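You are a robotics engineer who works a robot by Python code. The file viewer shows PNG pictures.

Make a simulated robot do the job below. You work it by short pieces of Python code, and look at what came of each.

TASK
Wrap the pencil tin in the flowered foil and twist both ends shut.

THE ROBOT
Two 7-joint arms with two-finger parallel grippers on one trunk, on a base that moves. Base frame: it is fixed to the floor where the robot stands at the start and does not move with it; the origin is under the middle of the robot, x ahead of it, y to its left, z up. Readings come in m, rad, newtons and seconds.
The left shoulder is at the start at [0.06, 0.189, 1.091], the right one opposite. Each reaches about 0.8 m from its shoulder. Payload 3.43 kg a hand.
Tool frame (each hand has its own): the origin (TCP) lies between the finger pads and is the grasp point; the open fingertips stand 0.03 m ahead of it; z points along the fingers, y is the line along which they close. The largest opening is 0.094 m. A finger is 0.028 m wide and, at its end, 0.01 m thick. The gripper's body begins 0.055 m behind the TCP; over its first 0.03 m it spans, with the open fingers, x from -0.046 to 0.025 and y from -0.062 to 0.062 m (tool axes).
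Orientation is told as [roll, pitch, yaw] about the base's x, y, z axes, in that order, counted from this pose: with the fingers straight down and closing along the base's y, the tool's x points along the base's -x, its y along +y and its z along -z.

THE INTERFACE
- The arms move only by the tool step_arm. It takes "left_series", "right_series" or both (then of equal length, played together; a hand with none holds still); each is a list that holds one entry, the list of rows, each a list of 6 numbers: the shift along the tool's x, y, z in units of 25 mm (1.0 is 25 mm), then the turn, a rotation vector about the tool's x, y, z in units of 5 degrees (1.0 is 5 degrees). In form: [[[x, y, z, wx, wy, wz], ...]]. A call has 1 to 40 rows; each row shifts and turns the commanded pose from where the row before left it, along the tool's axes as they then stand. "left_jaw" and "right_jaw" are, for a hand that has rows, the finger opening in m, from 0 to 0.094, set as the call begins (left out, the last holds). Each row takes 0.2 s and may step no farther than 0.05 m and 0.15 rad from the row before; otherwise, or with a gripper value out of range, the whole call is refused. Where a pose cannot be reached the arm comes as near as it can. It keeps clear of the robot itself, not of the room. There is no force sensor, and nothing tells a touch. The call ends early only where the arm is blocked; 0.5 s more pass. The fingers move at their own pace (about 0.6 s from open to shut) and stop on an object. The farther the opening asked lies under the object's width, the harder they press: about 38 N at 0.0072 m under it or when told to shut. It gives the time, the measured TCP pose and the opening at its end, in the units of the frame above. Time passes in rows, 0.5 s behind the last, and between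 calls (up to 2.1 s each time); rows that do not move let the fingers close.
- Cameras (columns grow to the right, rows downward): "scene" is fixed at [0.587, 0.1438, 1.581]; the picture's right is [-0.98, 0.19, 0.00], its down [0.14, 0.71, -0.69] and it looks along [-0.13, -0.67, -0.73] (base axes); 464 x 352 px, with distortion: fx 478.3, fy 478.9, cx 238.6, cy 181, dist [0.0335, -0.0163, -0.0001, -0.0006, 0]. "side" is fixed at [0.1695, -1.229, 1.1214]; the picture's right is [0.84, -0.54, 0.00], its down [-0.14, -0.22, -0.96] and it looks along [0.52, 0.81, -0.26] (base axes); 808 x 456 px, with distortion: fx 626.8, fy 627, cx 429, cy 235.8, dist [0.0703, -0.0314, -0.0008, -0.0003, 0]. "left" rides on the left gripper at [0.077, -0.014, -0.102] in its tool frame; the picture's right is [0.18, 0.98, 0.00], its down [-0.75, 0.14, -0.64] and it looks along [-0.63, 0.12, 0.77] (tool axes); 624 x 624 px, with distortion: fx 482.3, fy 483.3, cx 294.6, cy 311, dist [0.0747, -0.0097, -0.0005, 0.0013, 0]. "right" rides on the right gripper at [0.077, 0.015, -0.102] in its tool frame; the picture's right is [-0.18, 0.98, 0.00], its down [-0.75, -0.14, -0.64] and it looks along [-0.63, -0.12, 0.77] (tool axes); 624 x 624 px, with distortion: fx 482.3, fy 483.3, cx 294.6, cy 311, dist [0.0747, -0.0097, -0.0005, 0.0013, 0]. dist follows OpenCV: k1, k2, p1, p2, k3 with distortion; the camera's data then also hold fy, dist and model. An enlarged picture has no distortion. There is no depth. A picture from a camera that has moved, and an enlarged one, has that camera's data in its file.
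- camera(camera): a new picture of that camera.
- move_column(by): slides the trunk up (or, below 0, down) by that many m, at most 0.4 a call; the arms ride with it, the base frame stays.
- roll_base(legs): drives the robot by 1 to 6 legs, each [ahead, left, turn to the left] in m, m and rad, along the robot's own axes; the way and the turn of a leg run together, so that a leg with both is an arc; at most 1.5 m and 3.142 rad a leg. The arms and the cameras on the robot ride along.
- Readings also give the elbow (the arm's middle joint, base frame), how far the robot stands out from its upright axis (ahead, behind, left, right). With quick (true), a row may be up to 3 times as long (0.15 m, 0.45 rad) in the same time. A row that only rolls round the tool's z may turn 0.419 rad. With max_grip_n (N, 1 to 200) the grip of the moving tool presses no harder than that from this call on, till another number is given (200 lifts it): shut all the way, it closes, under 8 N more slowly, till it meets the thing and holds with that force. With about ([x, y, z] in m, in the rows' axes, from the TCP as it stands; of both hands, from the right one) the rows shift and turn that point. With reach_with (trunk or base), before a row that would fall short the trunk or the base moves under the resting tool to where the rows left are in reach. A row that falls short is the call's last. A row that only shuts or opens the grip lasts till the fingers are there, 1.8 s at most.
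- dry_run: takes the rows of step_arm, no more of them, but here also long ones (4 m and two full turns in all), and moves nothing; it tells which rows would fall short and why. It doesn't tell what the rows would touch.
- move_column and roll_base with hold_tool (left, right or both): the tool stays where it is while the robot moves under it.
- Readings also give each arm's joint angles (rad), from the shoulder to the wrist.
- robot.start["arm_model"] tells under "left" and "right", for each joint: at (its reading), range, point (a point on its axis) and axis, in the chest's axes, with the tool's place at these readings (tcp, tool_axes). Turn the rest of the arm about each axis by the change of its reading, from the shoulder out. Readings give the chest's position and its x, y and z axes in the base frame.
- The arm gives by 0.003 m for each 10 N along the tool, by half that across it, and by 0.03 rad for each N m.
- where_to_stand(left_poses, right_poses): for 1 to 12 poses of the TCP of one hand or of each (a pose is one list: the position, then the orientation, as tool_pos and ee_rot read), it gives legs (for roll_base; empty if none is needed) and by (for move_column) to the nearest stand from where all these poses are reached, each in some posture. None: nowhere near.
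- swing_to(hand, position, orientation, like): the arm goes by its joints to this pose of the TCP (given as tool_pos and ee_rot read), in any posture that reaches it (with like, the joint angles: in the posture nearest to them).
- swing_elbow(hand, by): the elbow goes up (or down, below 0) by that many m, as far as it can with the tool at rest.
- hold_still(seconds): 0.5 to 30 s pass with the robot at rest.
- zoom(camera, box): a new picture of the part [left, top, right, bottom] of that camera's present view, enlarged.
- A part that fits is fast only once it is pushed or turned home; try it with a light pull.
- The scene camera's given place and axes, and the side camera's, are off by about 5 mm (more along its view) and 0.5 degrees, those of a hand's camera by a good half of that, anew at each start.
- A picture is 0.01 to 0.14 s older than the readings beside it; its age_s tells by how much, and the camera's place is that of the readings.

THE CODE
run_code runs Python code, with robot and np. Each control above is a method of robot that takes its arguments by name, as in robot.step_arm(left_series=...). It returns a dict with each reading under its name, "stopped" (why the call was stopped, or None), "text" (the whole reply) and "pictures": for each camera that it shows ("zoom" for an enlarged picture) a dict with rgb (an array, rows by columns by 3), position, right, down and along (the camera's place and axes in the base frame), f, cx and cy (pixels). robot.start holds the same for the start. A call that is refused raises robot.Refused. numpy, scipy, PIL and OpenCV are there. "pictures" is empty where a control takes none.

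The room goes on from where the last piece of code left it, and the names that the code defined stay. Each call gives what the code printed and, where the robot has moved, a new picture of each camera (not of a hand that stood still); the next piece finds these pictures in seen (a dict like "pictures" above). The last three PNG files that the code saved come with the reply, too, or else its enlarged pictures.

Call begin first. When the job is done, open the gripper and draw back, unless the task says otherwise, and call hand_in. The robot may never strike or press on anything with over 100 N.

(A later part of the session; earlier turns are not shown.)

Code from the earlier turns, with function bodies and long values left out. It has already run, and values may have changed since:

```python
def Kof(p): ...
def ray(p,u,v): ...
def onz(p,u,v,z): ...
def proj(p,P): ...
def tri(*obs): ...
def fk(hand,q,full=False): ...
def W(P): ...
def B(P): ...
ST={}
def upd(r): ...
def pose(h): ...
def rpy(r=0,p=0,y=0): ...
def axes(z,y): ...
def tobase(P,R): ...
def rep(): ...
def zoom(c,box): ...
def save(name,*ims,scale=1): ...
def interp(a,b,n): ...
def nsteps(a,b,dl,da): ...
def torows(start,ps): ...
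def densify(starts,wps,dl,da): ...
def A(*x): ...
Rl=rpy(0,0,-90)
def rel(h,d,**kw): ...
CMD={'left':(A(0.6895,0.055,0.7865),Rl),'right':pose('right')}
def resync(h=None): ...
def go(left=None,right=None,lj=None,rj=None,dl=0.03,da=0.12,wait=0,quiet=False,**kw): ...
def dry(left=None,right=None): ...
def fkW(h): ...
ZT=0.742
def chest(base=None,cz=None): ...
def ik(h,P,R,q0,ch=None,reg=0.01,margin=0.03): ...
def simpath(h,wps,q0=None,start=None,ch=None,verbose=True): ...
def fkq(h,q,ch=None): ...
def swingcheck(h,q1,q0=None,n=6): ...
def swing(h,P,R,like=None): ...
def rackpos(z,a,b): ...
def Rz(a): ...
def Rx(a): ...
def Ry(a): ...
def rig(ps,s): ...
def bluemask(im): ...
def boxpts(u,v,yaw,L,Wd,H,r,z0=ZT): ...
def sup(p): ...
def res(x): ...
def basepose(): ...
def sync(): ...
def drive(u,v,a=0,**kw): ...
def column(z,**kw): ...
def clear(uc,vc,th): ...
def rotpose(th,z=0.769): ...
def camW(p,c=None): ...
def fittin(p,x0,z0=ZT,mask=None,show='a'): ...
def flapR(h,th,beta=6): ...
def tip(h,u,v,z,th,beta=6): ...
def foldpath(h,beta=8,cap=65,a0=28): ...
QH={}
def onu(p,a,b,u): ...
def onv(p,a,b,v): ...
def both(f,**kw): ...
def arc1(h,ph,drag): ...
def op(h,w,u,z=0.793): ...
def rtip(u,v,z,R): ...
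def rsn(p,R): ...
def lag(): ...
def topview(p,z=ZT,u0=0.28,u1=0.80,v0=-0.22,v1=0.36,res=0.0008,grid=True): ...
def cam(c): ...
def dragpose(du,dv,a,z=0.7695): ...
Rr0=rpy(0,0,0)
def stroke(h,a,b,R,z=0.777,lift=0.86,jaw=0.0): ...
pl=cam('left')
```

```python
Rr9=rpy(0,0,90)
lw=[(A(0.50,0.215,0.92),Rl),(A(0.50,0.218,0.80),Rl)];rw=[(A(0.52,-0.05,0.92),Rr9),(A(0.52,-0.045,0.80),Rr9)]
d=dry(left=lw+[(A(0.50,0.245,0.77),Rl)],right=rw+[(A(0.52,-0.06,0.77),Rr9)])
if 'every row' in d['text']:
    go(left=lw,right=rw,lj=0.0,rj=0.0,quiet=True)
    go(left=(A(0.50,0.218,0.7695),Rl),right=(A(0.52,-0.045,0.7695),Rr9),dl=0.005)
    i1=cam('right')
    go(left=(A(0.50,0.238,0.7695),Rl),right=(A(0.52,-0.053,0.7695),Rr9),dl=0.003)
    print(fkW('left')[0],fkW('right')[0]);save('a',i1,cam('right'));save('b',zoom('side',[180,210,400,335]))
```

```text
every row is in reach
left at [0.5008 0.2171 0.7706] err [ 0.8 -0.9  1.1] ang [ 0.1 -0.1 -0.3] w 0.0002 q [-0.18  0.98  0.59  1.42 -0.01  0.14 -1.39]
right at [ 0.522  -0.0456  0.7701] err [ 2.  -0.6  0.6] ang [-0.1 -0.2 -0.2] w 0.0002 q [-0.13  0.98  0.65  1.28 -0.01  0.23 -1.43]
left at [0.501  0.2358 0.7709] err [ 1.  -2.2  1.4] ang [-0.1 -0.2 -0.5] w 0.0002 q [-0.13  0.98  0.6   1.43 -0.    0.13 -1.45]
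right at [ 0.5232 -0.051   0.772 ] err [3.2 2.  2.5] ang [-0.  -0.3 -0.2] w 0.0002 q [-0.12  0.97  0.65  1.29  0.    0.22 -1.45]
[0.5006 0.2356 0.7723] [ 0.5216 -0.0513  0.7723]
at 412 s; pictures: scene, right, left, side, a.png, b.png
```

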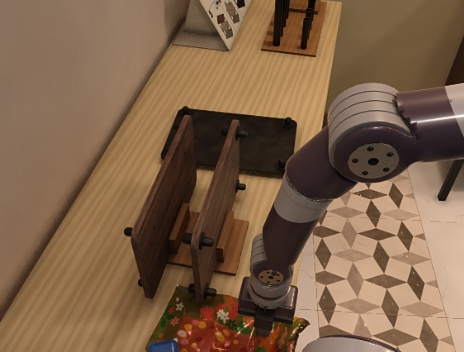

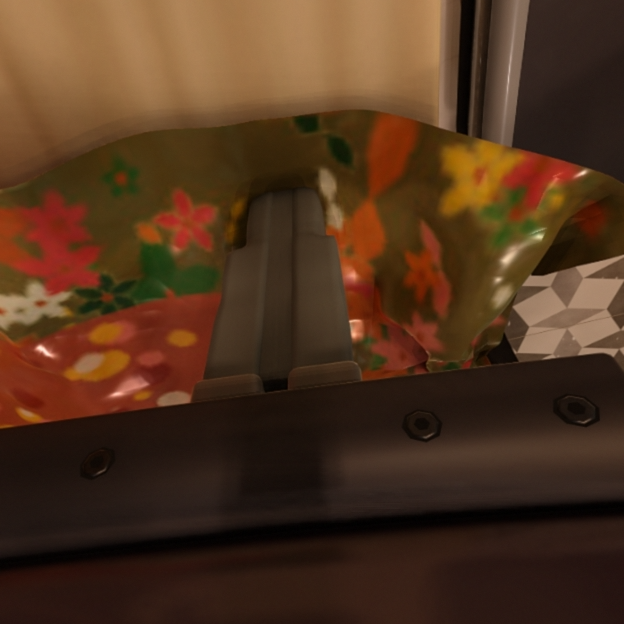

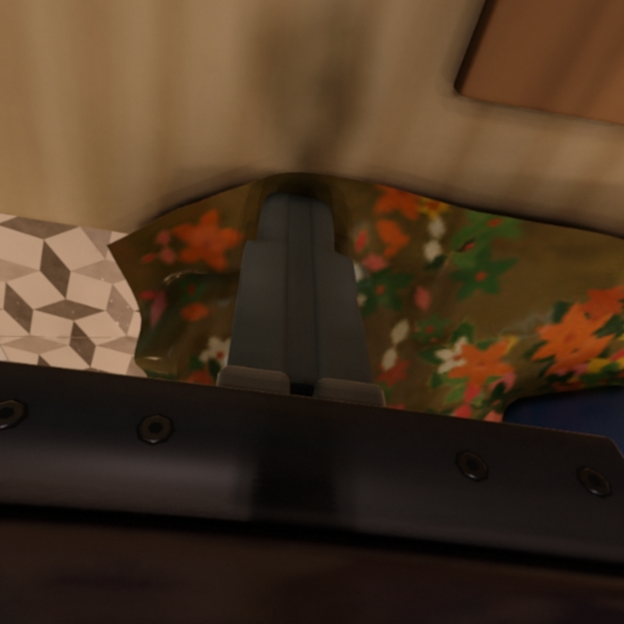

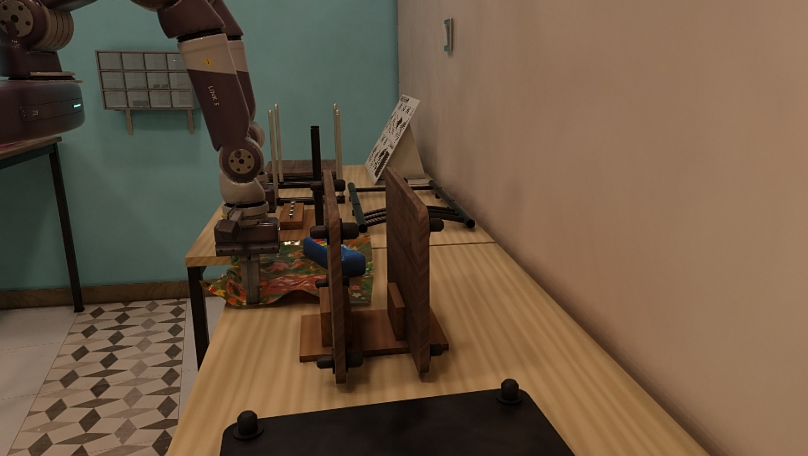

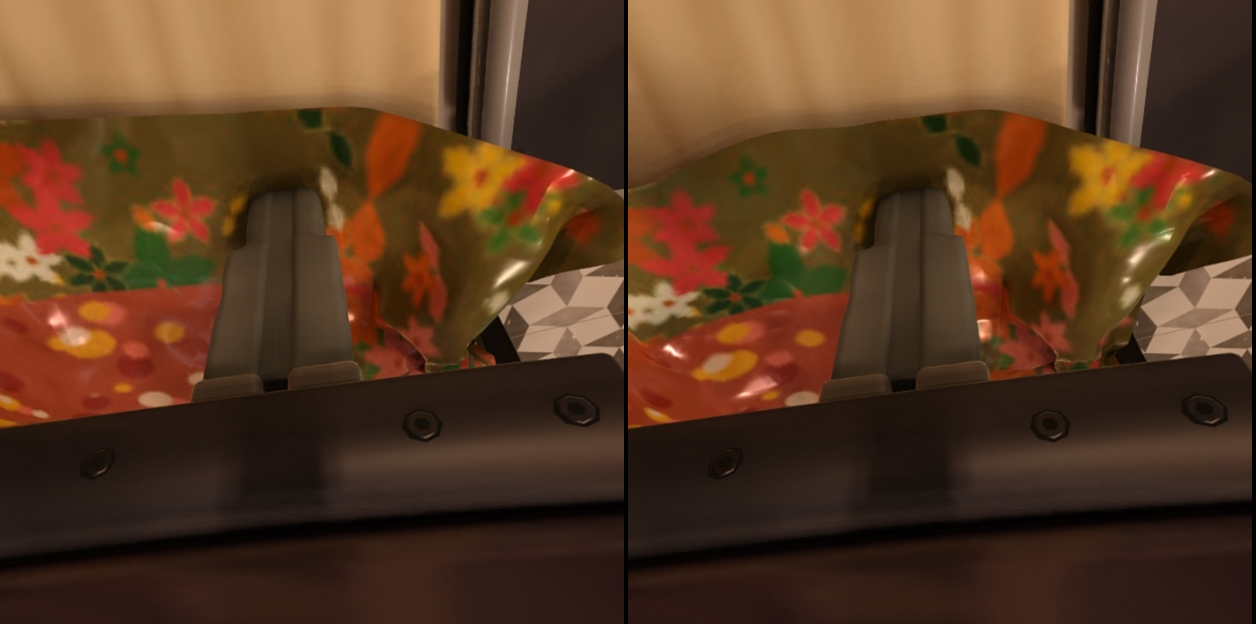

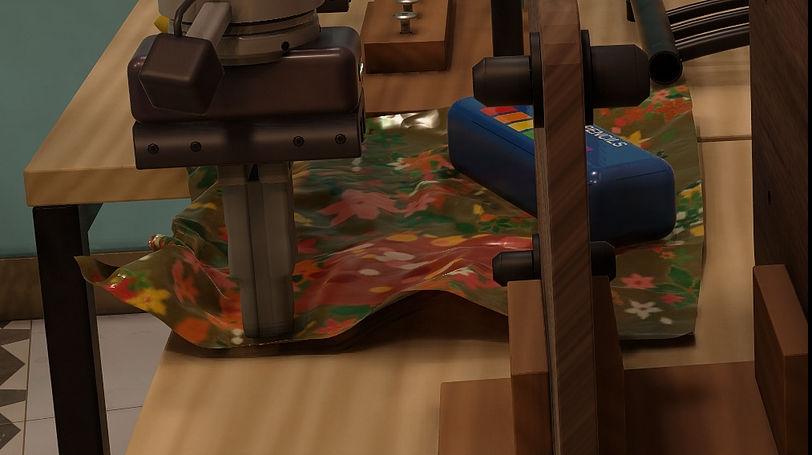

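```python
go(left=(A(0.50,0.236,0.79),Rl),right=(A(0.52,-0.051,0.79),Rr9),dl=0.005,quiet=True)
z1=zoom('side',[180,210,400,335])
go(left=[(A(0.50,0.23,0.88),Rl),(A(0.45,0.10,1.08),rpy(0,2,0))],right=[(A(0.50,-0.06,0.90),Rr9),(A(0.44,-0.16,1.02),rpy(0,0,0))],lj=0.094,rj=0.094,quiet=True)
pl=cam('left');save('a',topview(pl,u0=0.38,u1=0.82));save('b',z1,zoom('side',[180,210,400,335]))
```

```text
at 419 s; pictures: scene, right, left, side, a.png, b.png
```

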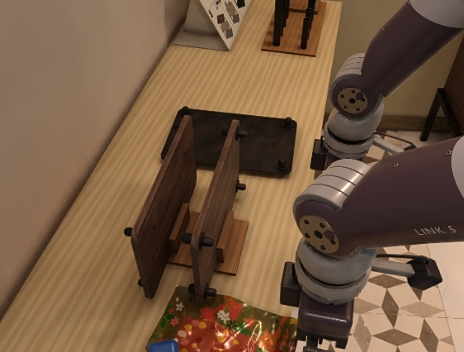

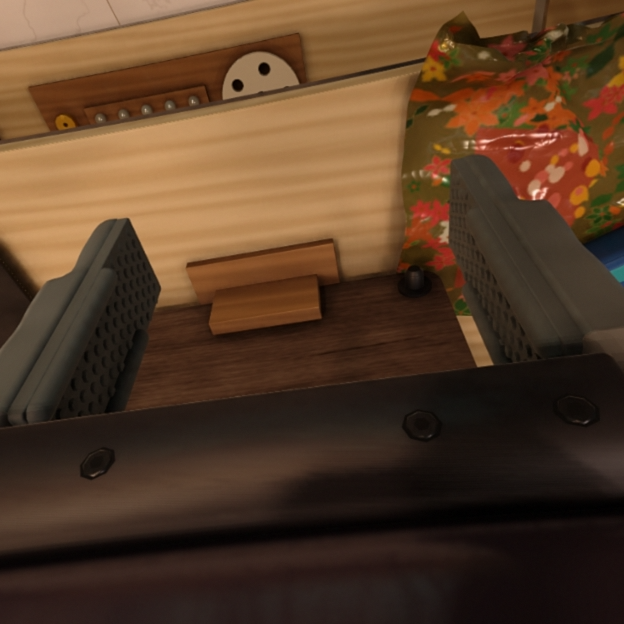

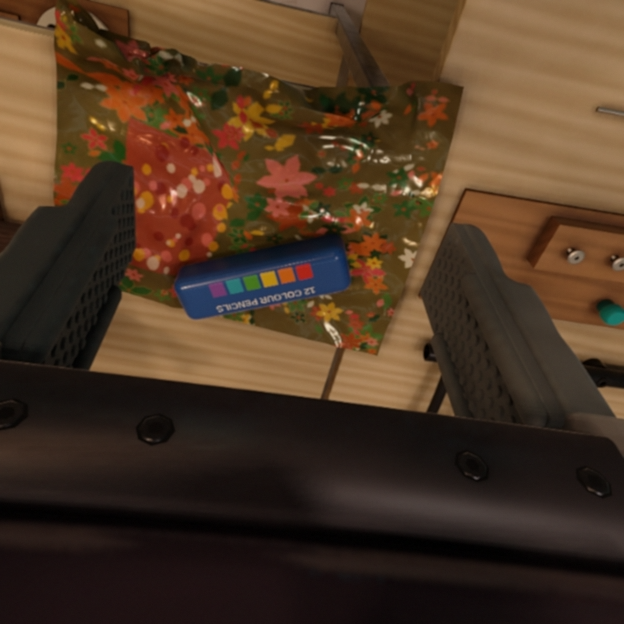

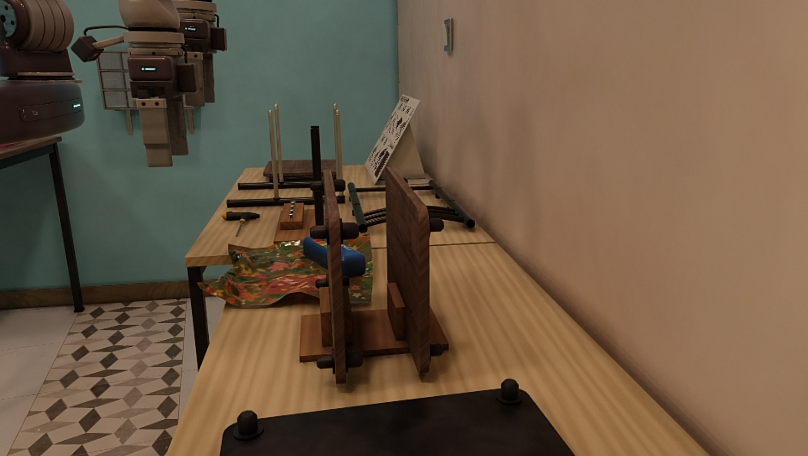

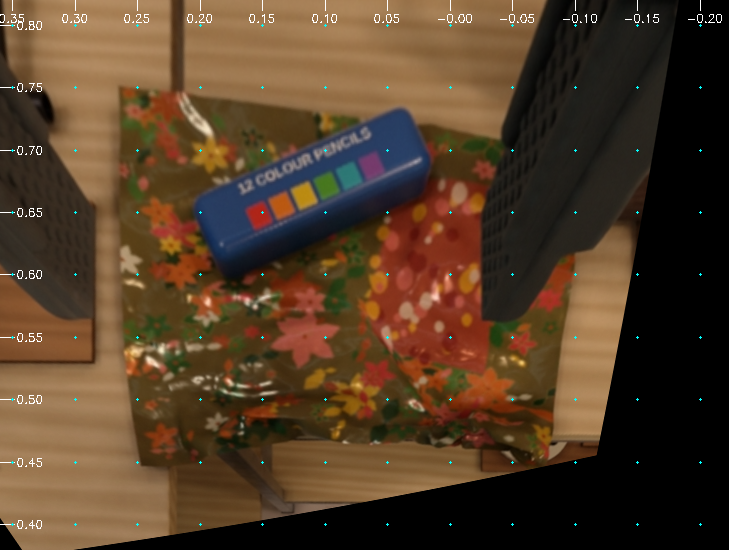

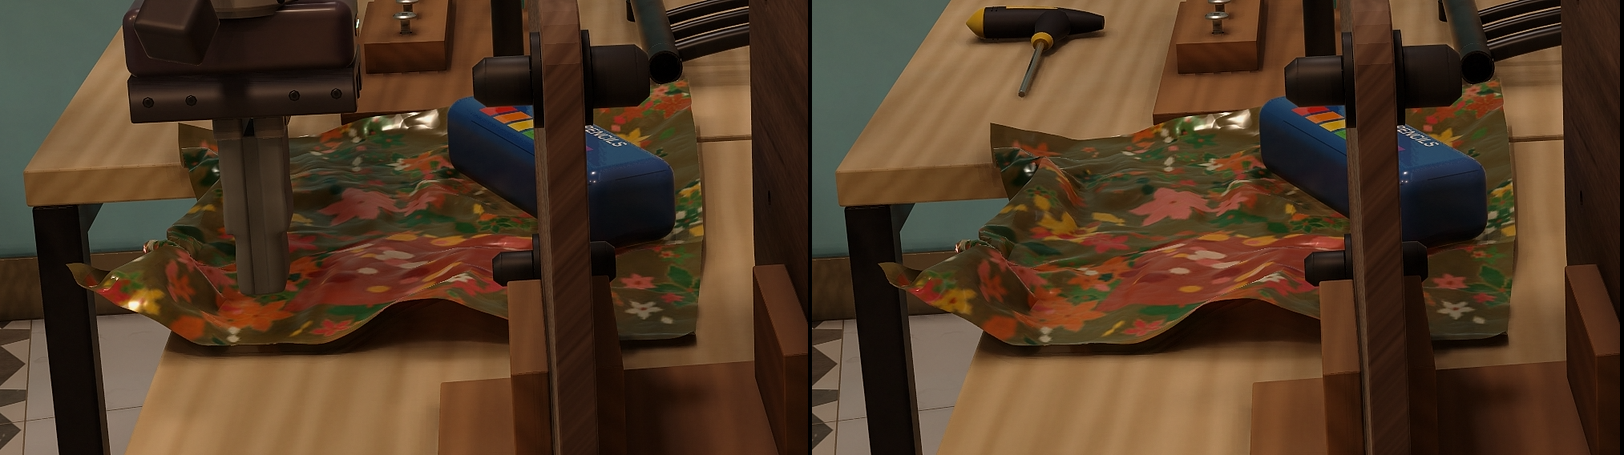

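```python
c0=A(0.585,0.085,0);h0=A(0.555,0.10,0)
column(1.16)
go(left=[dragpose(0,0,0,0.90),dragpose(0,0,0,0.79)],quiet=True)
go(left=[dragpose(0,0,0),dragpose(-0.022,0.008,5)],dl=0.005,da=0.03)
go(left=[dragpose(-0.022,0.008,5,0.79)],dl=0.006,quiet=True)
go(left=[dragpose(-0.03,0.008,5,0.88),(A(0.45,0.10,1.05),rpy(0,0,0))],quiet=True)
pl=cam('left');save('a',topview(pl,u0=0.38,u1=0.82));xt=fittin(pl,[0.635,0.12,30],z0=ZT+0.002,show='b')
```

```text
chest 1.163 None
left at [0.5359 0.1056 0.7705] err [4.1 0.3 1. ] ang [ 0.1 -0.2  0. ] w 0.0939 q [-0.42  1.06  0.45  1.25 -0.    0.37  0.51]
tin [ 0.6338  0.1121 25.1607] res 1.7
at 429 s; pictures: scene, right, left, side, a.png, b.png
```

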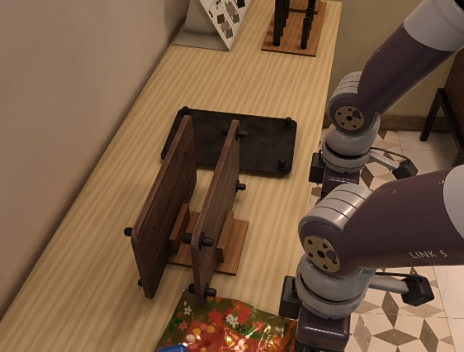

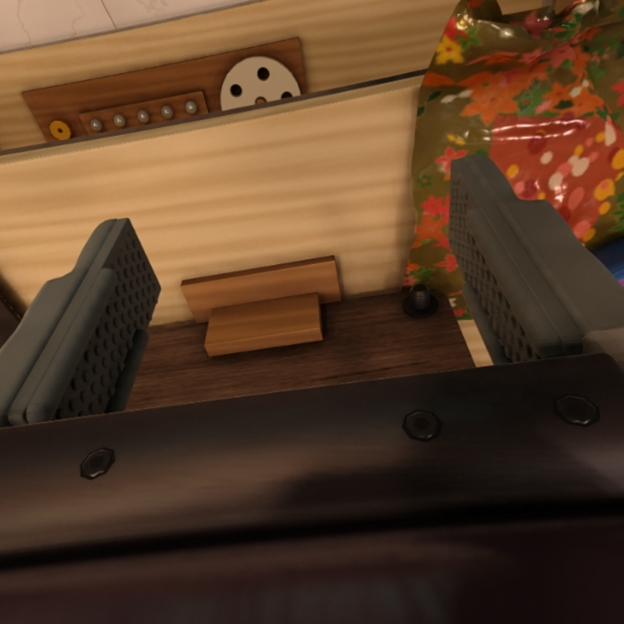

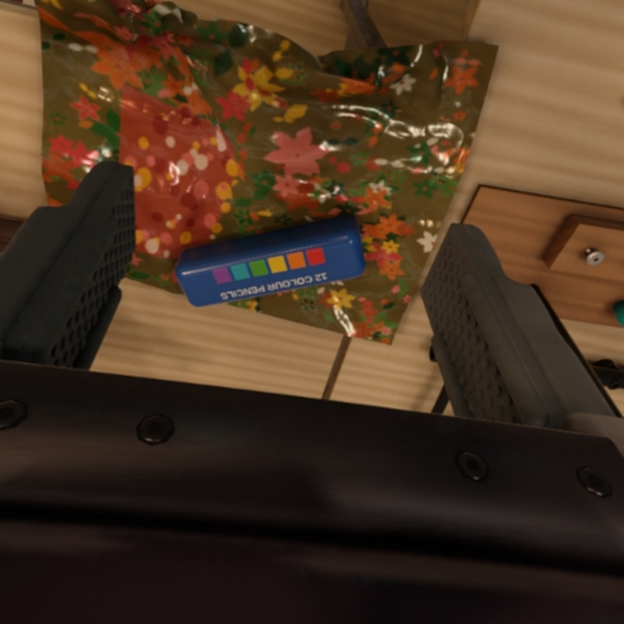

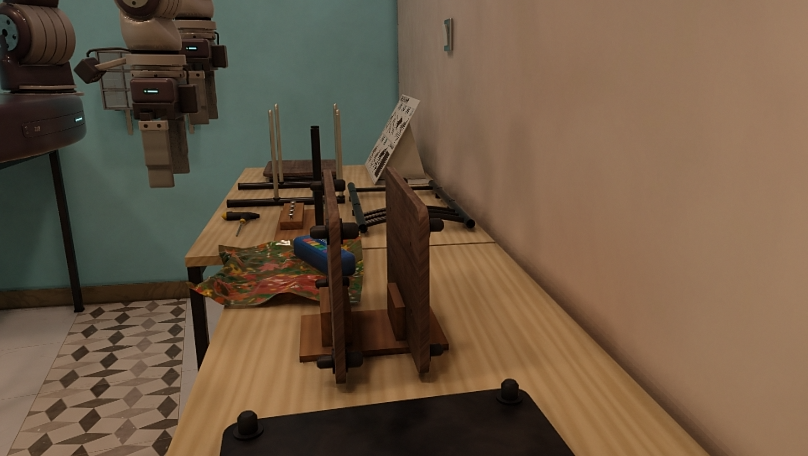

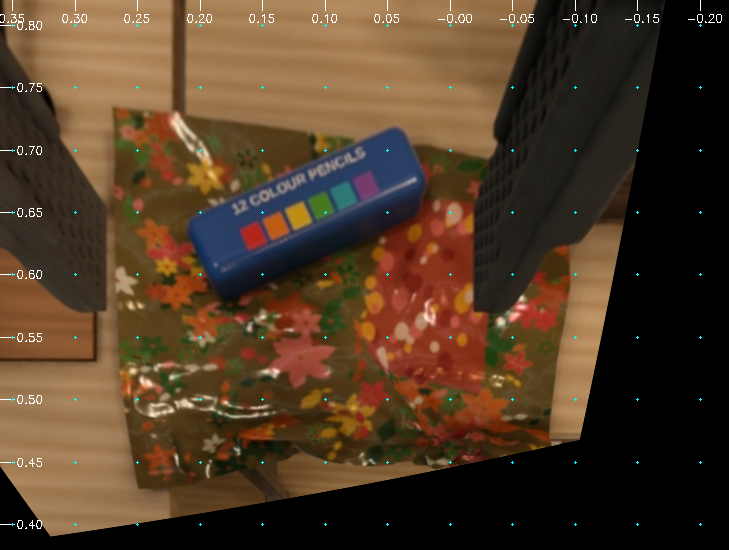

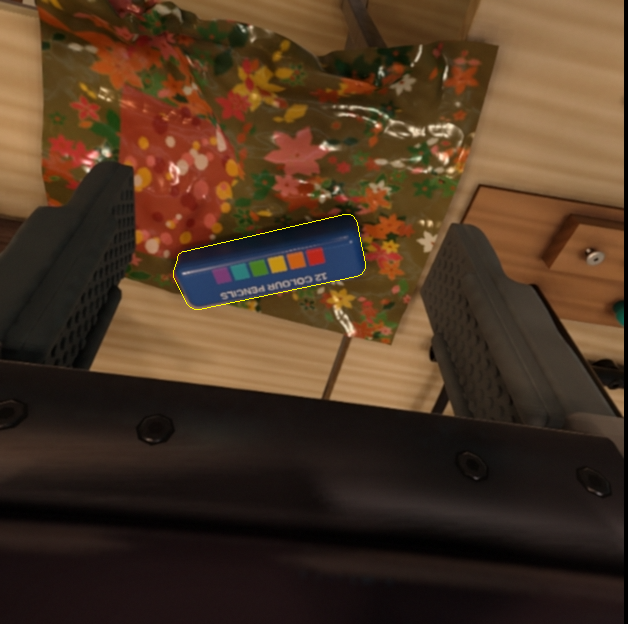

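```python
Rt=Rz(25.2)@Rl
wp=[(A(0.58,0.11,0.93),Rt),(A(0.632,0.112,0.85),Rt)]
d=dry(left=wp+[(A(0.633,0.112,0.779),Rt)])
go(left=wp,lj=0.078)
pl=cam('left');m=bluemask(pl['rgb']);xt=fittin(pl,xt,z0=ZT+0.002,show='a')
```

```text
every row is in reach
left at [0.6345 0.1125 0.8516] err [2.5 0.5 1.6] ang [ 0.3  0.  -0.1] w 0.0778 q [-0.33  1.14  0.24  0.99 -0.01  0.78 -0.79]
tin [ 0.6373  0.1153 24.9733] res 2.0
at 433 s; pictures: scene, left, side, a.png
```

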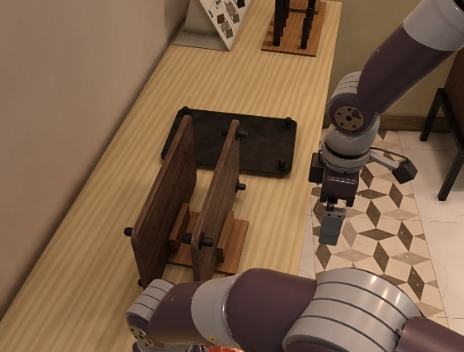

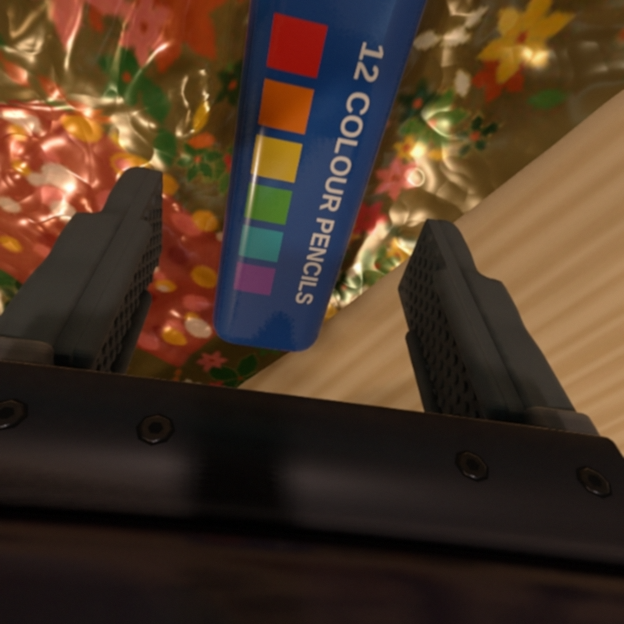

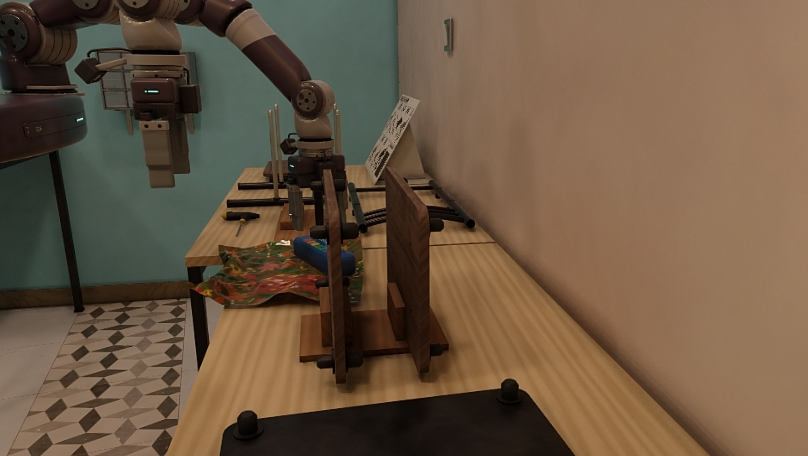

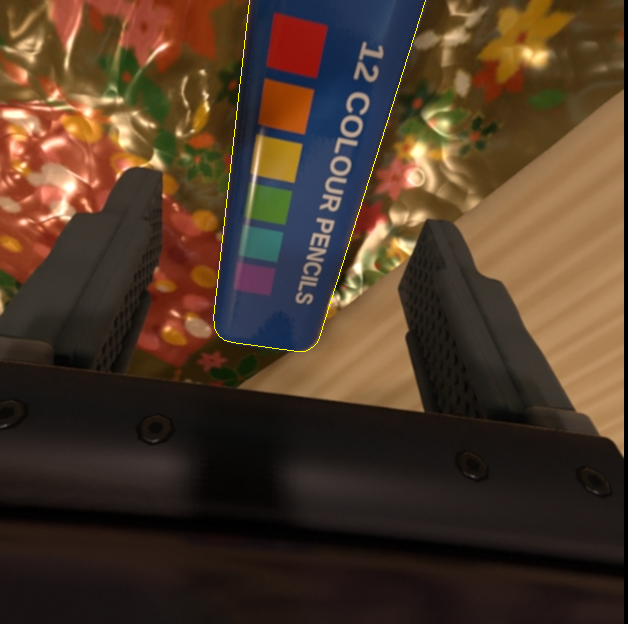

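```python
go(left=(A(0.6345,0.1135,0.784),Rt),dl=0.015,quiet=True)
for w in(0.061,0.055,0.0495): go(left=CMD['left'],lj=w,wait=1,quiet=True);print(w,ST['left_gripper_width'])
zg=fkW('left')[0][2];print(zg)
go(left=[(A(0.6345,0.1135,0.80),Rt),(A(0.60,0.15,0.90),Rz(15)@Rl)],dl=0.012)
rw=[(A(0.53,-0.05,0.93),Rr9),(A(0.558,-0.035,0.81),Rr9)]
d=dry(right=rw+[(A(0.558,-0.035,0.774),Rr9)])
if 'every row' in d['text']:
    go(right=rw,rj=0.02,quiet=True);go(right=(A(0.558,-0.035,0.774),Rr9),dl=0.006,quiet=True)
    go(right=[(A(0.555,-0.035,0.80),Rr9),(A(0.52,-0.06,0.95),Rr9)],dl=0.02,quiet=True)
save('b',zoom('side',[170,210,390,335]))
```

```text
0.061 0.061
0.055 0.0552
0.0495 0.0543
0.7837866128484416
left at [0.6012 0.1512 0.9   ] err [1.2 1.2 0. ] ang [ 0.1 -0.2  0.2] w 0.0543 q [-0.28  0.85  0.35  1.26 -0.    0.68 -1.02]
every row is in reach
at 448 s; pictures: scene, right, left, side, b.png
```

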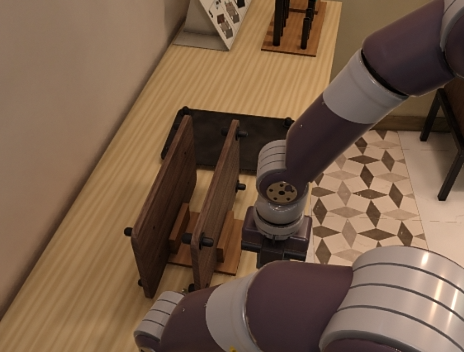

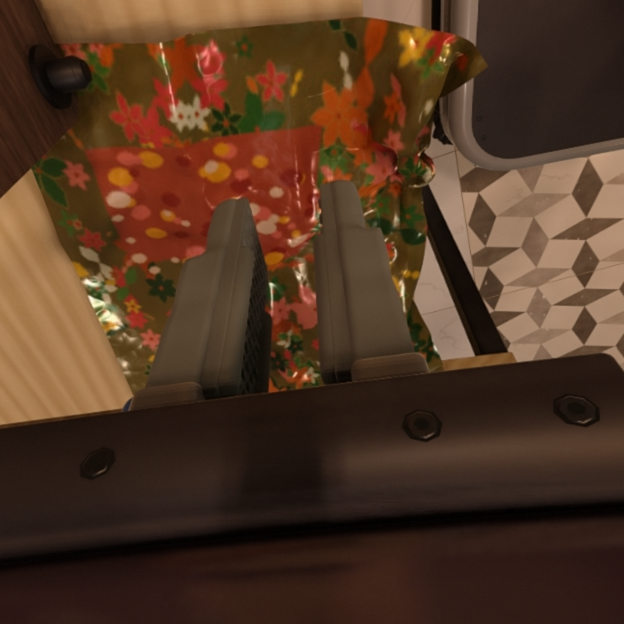

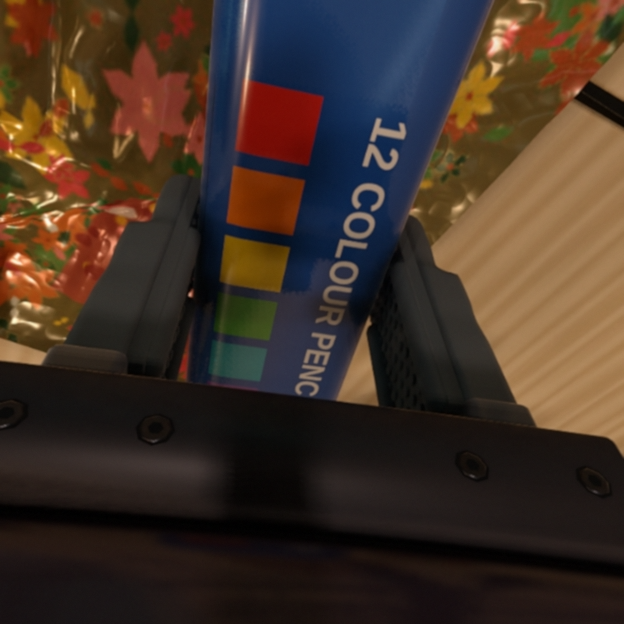

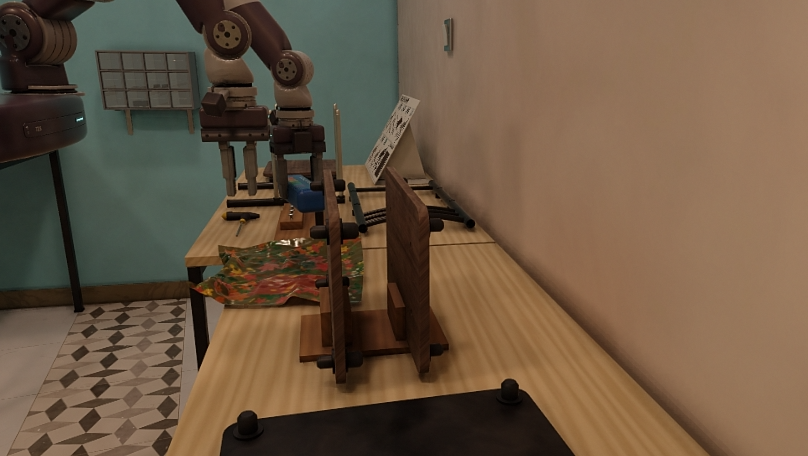

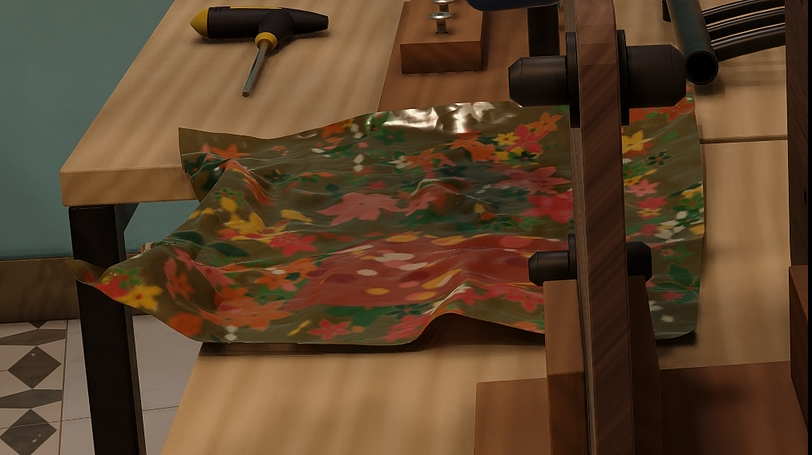

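```python
go(right=(A(0.46,-0.14,1.0),Rr9),rj=0.094,quiet=True)
pl=cam('left');P,R=pose('left');g=onz(pl,250,288,P[2]+0.0);off=R.T@(g-P);print('tin centre in tool',off)
Rt=Rz(-2)@Rl;c=A(0.551,0.088,0.784)-Rt@A(off[0],0,0)
go(left=[(c+A(0,0,0.06),Rt)],dl=0.02,quiet=True)
go(left=[(c,Rt)],dl=0.006);print(fkW('left')[0])
go(left=CMD['left'],lj=0.075,wait=2,quiet=True)
go(left=[(c+A(0,0,0.06),Rt),(A(0.43,0.10,1.05),rpy(0,0,0))],dl=0.02,quiet=True);go(left=CMD['left'],lj=0.094,quiet=True)
pl=cam('left');save('a',topview(pl,u0=0.38,u1=0.82));xt=fittin(pl,[0.55,0.09,-2],z0=ZT+0.002,show='b')
```

```text
tin centre in tool [ 0.0012 -0.0105 -0.    ]
left at [0.5527 0.0883 0.7853] err [1.8 1.6 1.3] ang [ 0.3 -0.   0.3] w 0.0543 q [-0.44  1.08  0.43  1.16 -0.01  0.48 -1.15]
[0.5539 0.0883 0.786 ]
tin [ 0.5504  0.0858 -2.7326] res 1.6
at 460 s; pictures: scene, right, left, side, a.png, b.png
```

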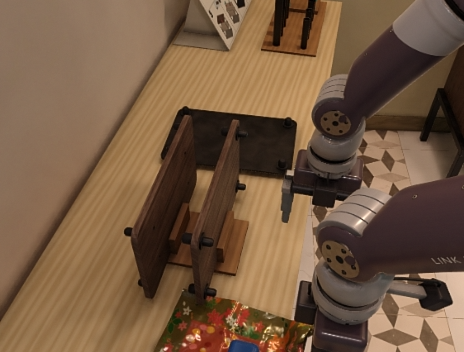

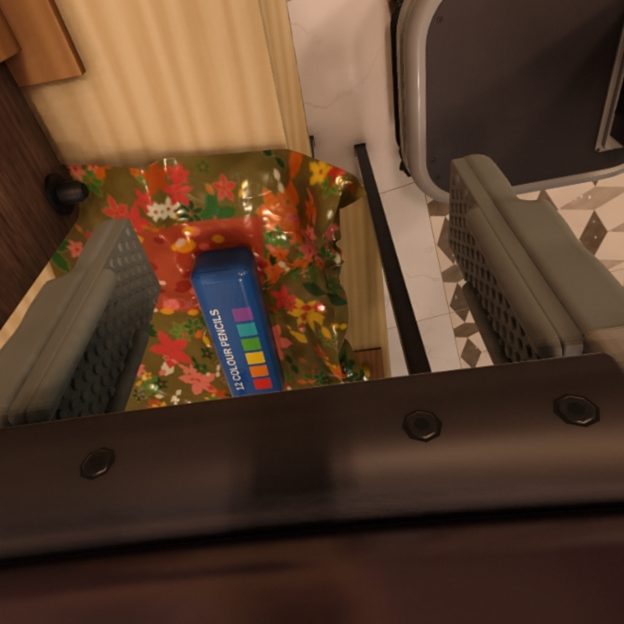

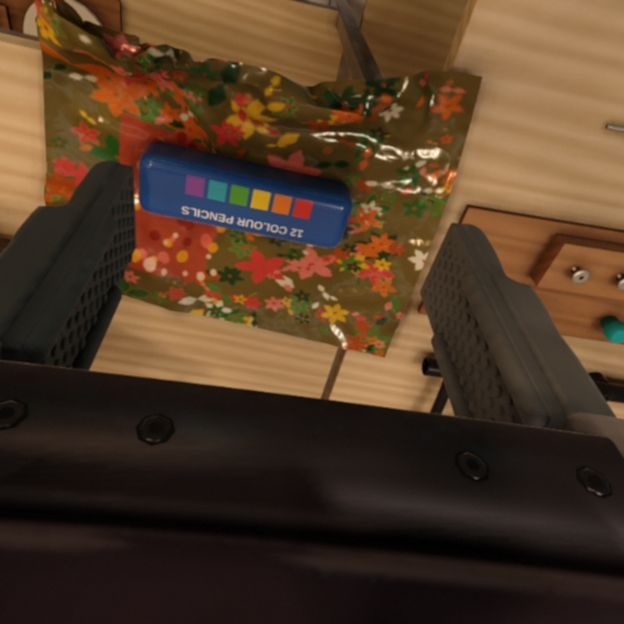

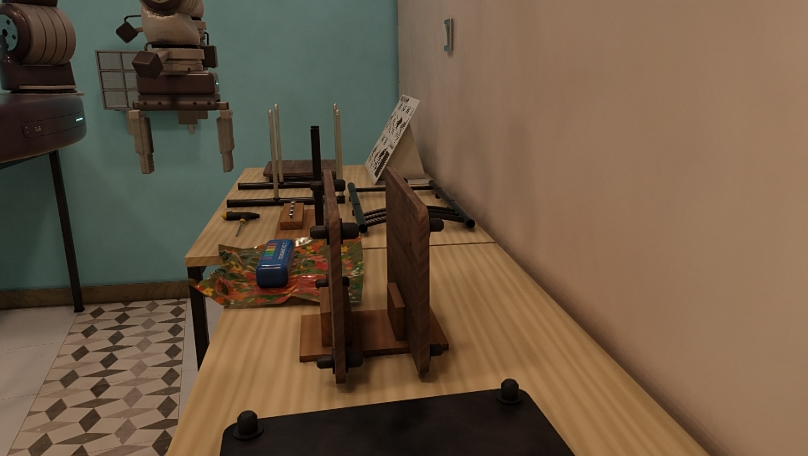

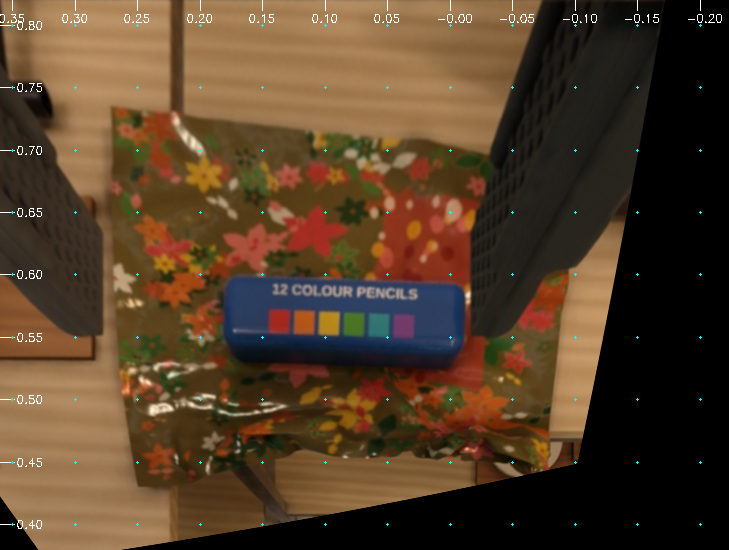

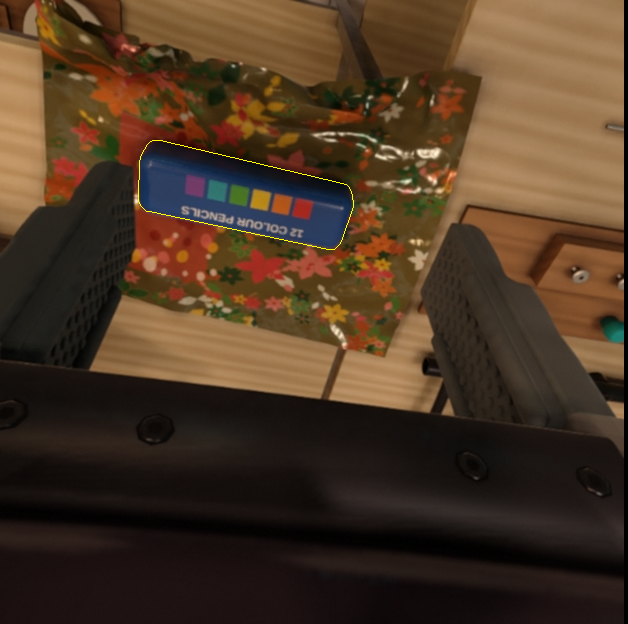

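```python
c0=h0=A(0.499,0.088,0)
go(left=[dragpose(0,0,0,0.90),dragpose(0,0,0,0.79)],quiet=True)
go(left=[dragpose(0,0,0,0.770),dragpose(-0.019,0.003,0,0.770)],dl=0.005)
go(left=[dragpose(-0.019,0.003,0,0.795)],dl=0.006,quiet=True);i1=cam('left')
go(left=[dragpose(-0.02,0.003,0,0.88),(A(0.41,0.10,1.02),rpy(0,0,0))],quiet=True)
pl=cam('left');save('a',topview(pl,u0=0.36,u1=0.76));xt=fittin(pl,[0.53,0.09,-2],z0=ZT+0.002,show='b')
go(left=(A(0.45,0.22,1.05),rpy(0,0,0)),quiet=True)
column(1.24);drive(0.008,0.093,0)
```

```text
left at [0.481  0.0912 0.7702] err [1.  0.2 0.2] ang [ 0.1 -0.2 -0.1] w 0.0939 q [-0.51  0.95  0.56  1.39 -0.    0.24  0.51]
tin [ 0.5323  0.0883 -2.3383] res 2.1
chest 1.2385 None
base [ 0.0063  0.0963 -0.002 ] None
at 472 s; pictures: scene, right, left, side, a.png, b.png
```

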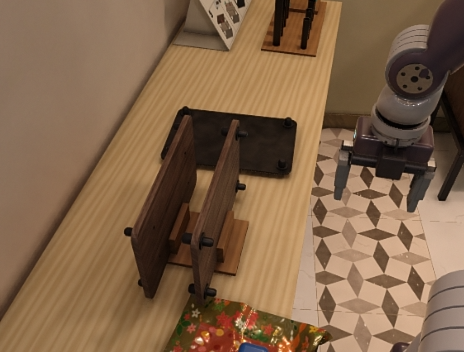

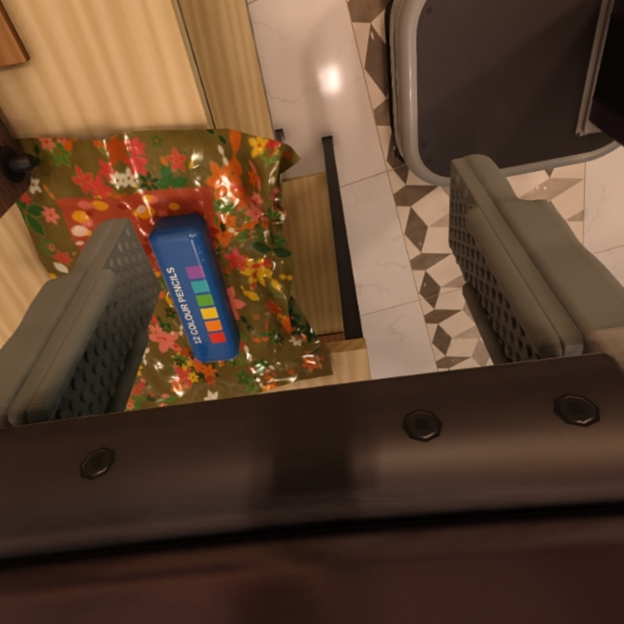

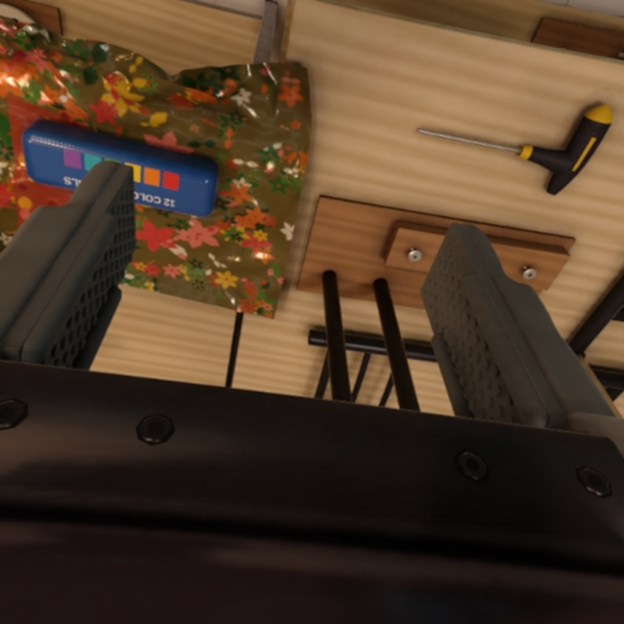

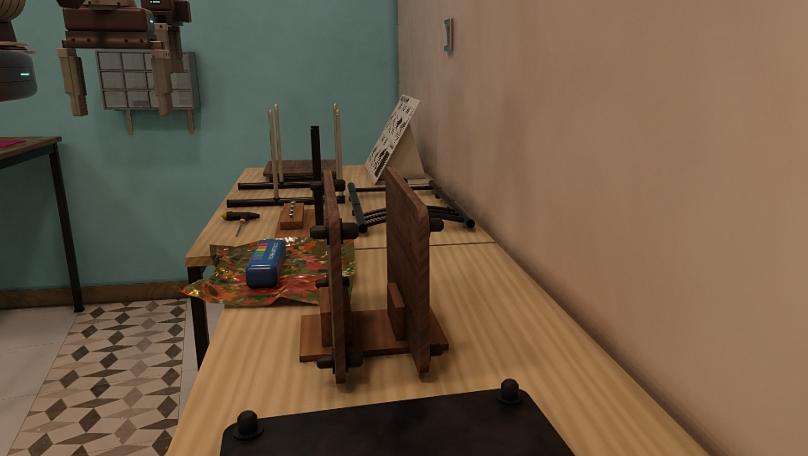

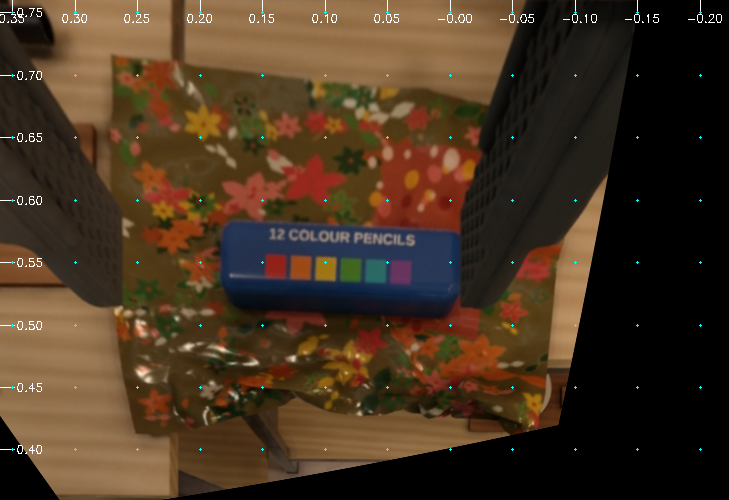

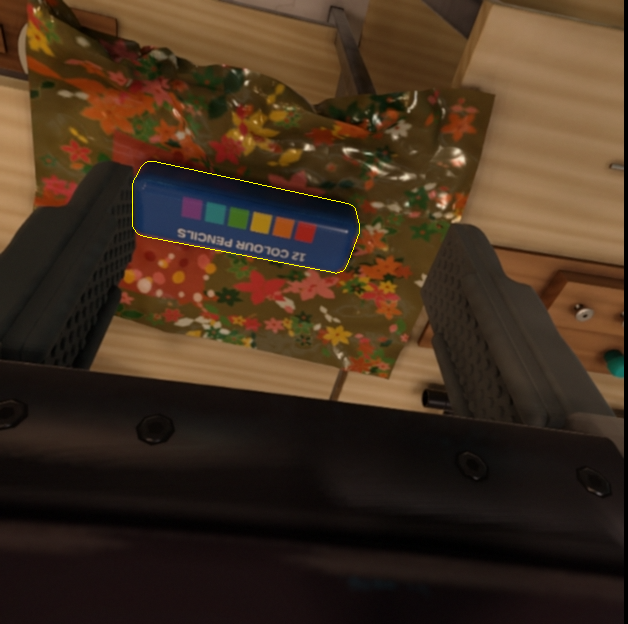

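```python
VG={'left':0.172,'right':0.022}
HOV={h:tip(h,0.45,VG[h]+(0.03 if h=='left' else -0.03),0.94,45,8) for h in VG}
for h in('left','right'):
    QH[h],e=ik(h,*HOV[h],QH[h]);swing(h,*HOV[h],like=QH[h])
pre={h:[tip(h,0.425,VG[h],0.84,34,8),tip(h,0.40,VG[h],0.785,30,8)] for h in VG}
d=dry(**pre)
if 'every row' in d['text']: go(**pre,lj=0.06,rj=0.06,dl=0.02)
save('a',zoom('side',[130,210,350,335]))
```

```text
left swung; err [ 0.6 -0.5 -0.5] 0.3 q [-0.23  0.59  0.74  2.06  0.03 -1.04 -1.42] None
right swung; err [ 1.4  0.  -0.5] 0.4 q [-0.24  0.63  0.8   1.96  0.03 -1.04 -1.42] None
every row is in reach
left at [0.3737 0.1761 0.7985] err [-0.6 -0.  -1.4] ang [-0.3 -0.   0.2] w 0.06 q [-0.56  1.06  1.27  1.23  0.34 -1.44 -1.33]
right at [0.3755 0.0178 0.7993] err [ 1.2  0.  -0.6] ang [ 0.2  0.1 -0.2] w 0.0598 q [-0.57  1.16  1.06  1.4   0.35 -1.51 -1.3 ]
at 480 s; pictures: scene, right, left, side, a.png
```

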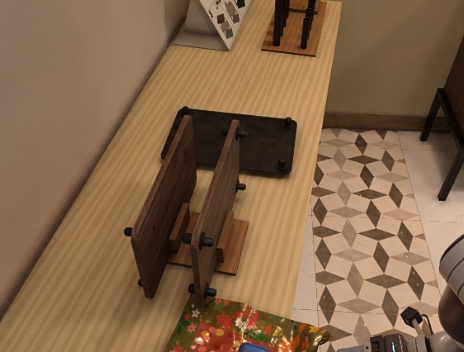

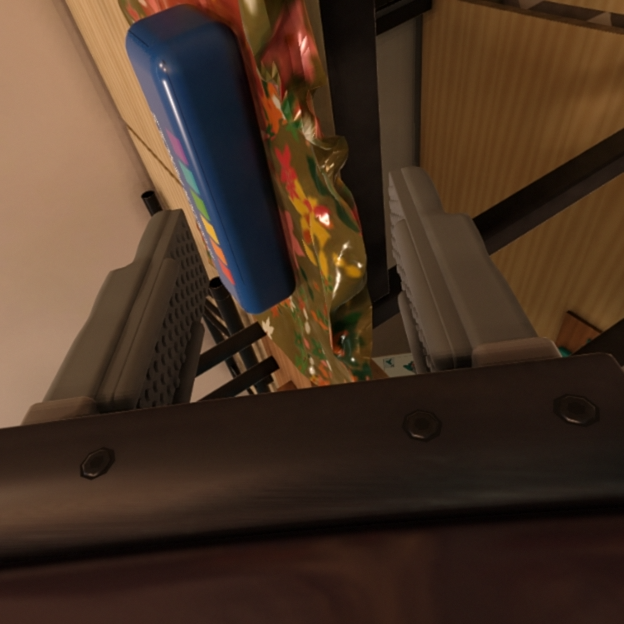

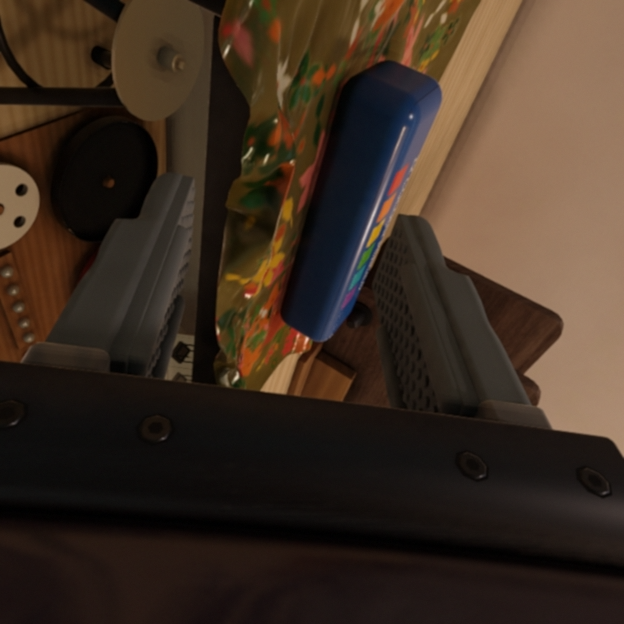

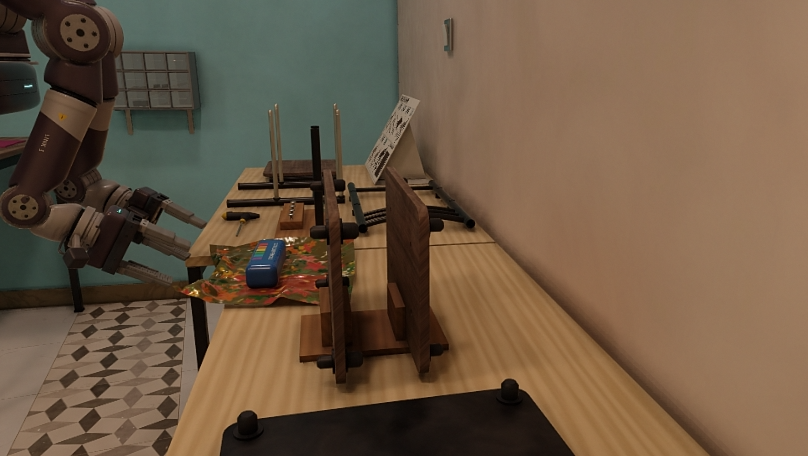

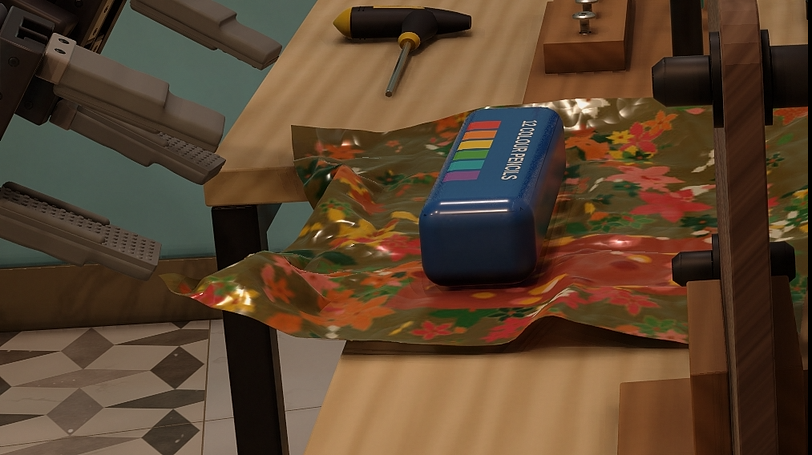

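```python
pl=cam('left');pr=camW(seen['right'])
print('L',[onu(pl,a,b,0.428).round(3).tolist() for a,b in((218,50),(250,110),(240,165),(226,215),(216,330))])
print('R',[onu(pr,a,b,0.428).round(3).tolist() for a,b in((322,40),(333,135),(347,160),(358,215),(368,290))])
wp={h:[tip(h,0.412,VG[h],0.745,30,8),tip(h,0.432,VG[h],0.738,30,8),tip(h,0.454,VG[h],0.739,30,8)] for h in VG}
d=dry(**wp)
if 'every row' in d['text']: go(**wp,dl=0.01)
save('a',zoom('side',[130,210,350,335]))
```

```text
L [[0.428, 0.202, 0.733], [0.428, 0.189, 0.748], [0.428, 0.168, 0.746], [0.428, 0.143, 0.743], [0.428, 0.069, 0.744]]
R [[0.428, -0.015, 0.751], [0.428, 0.016, 0.751], [0.428, 0.028, 0.747], [0.428, 0.054, 0.745], [0.428, 0.1, 0.743]]
every row is in reach
left at [0.428  0.1767 0.7523] err [-0.3  0.5 -1.6] ang [-0.1  0.2  0.1] w 0.06 q [-0.41  1.27  1.12  1.01  0.22 -1.3  -1.42]
right at [0.4287 0.0183 0.7545] err [0.4 0.5 0.6] ang [ 0.2  0.1 -0.2] w 0.0598 q [-0.42  1.35  0.93  1.19  0.23 -1.36 -1.4 ]
at 482 s; pictures: scene, right, left, side, a.png
```

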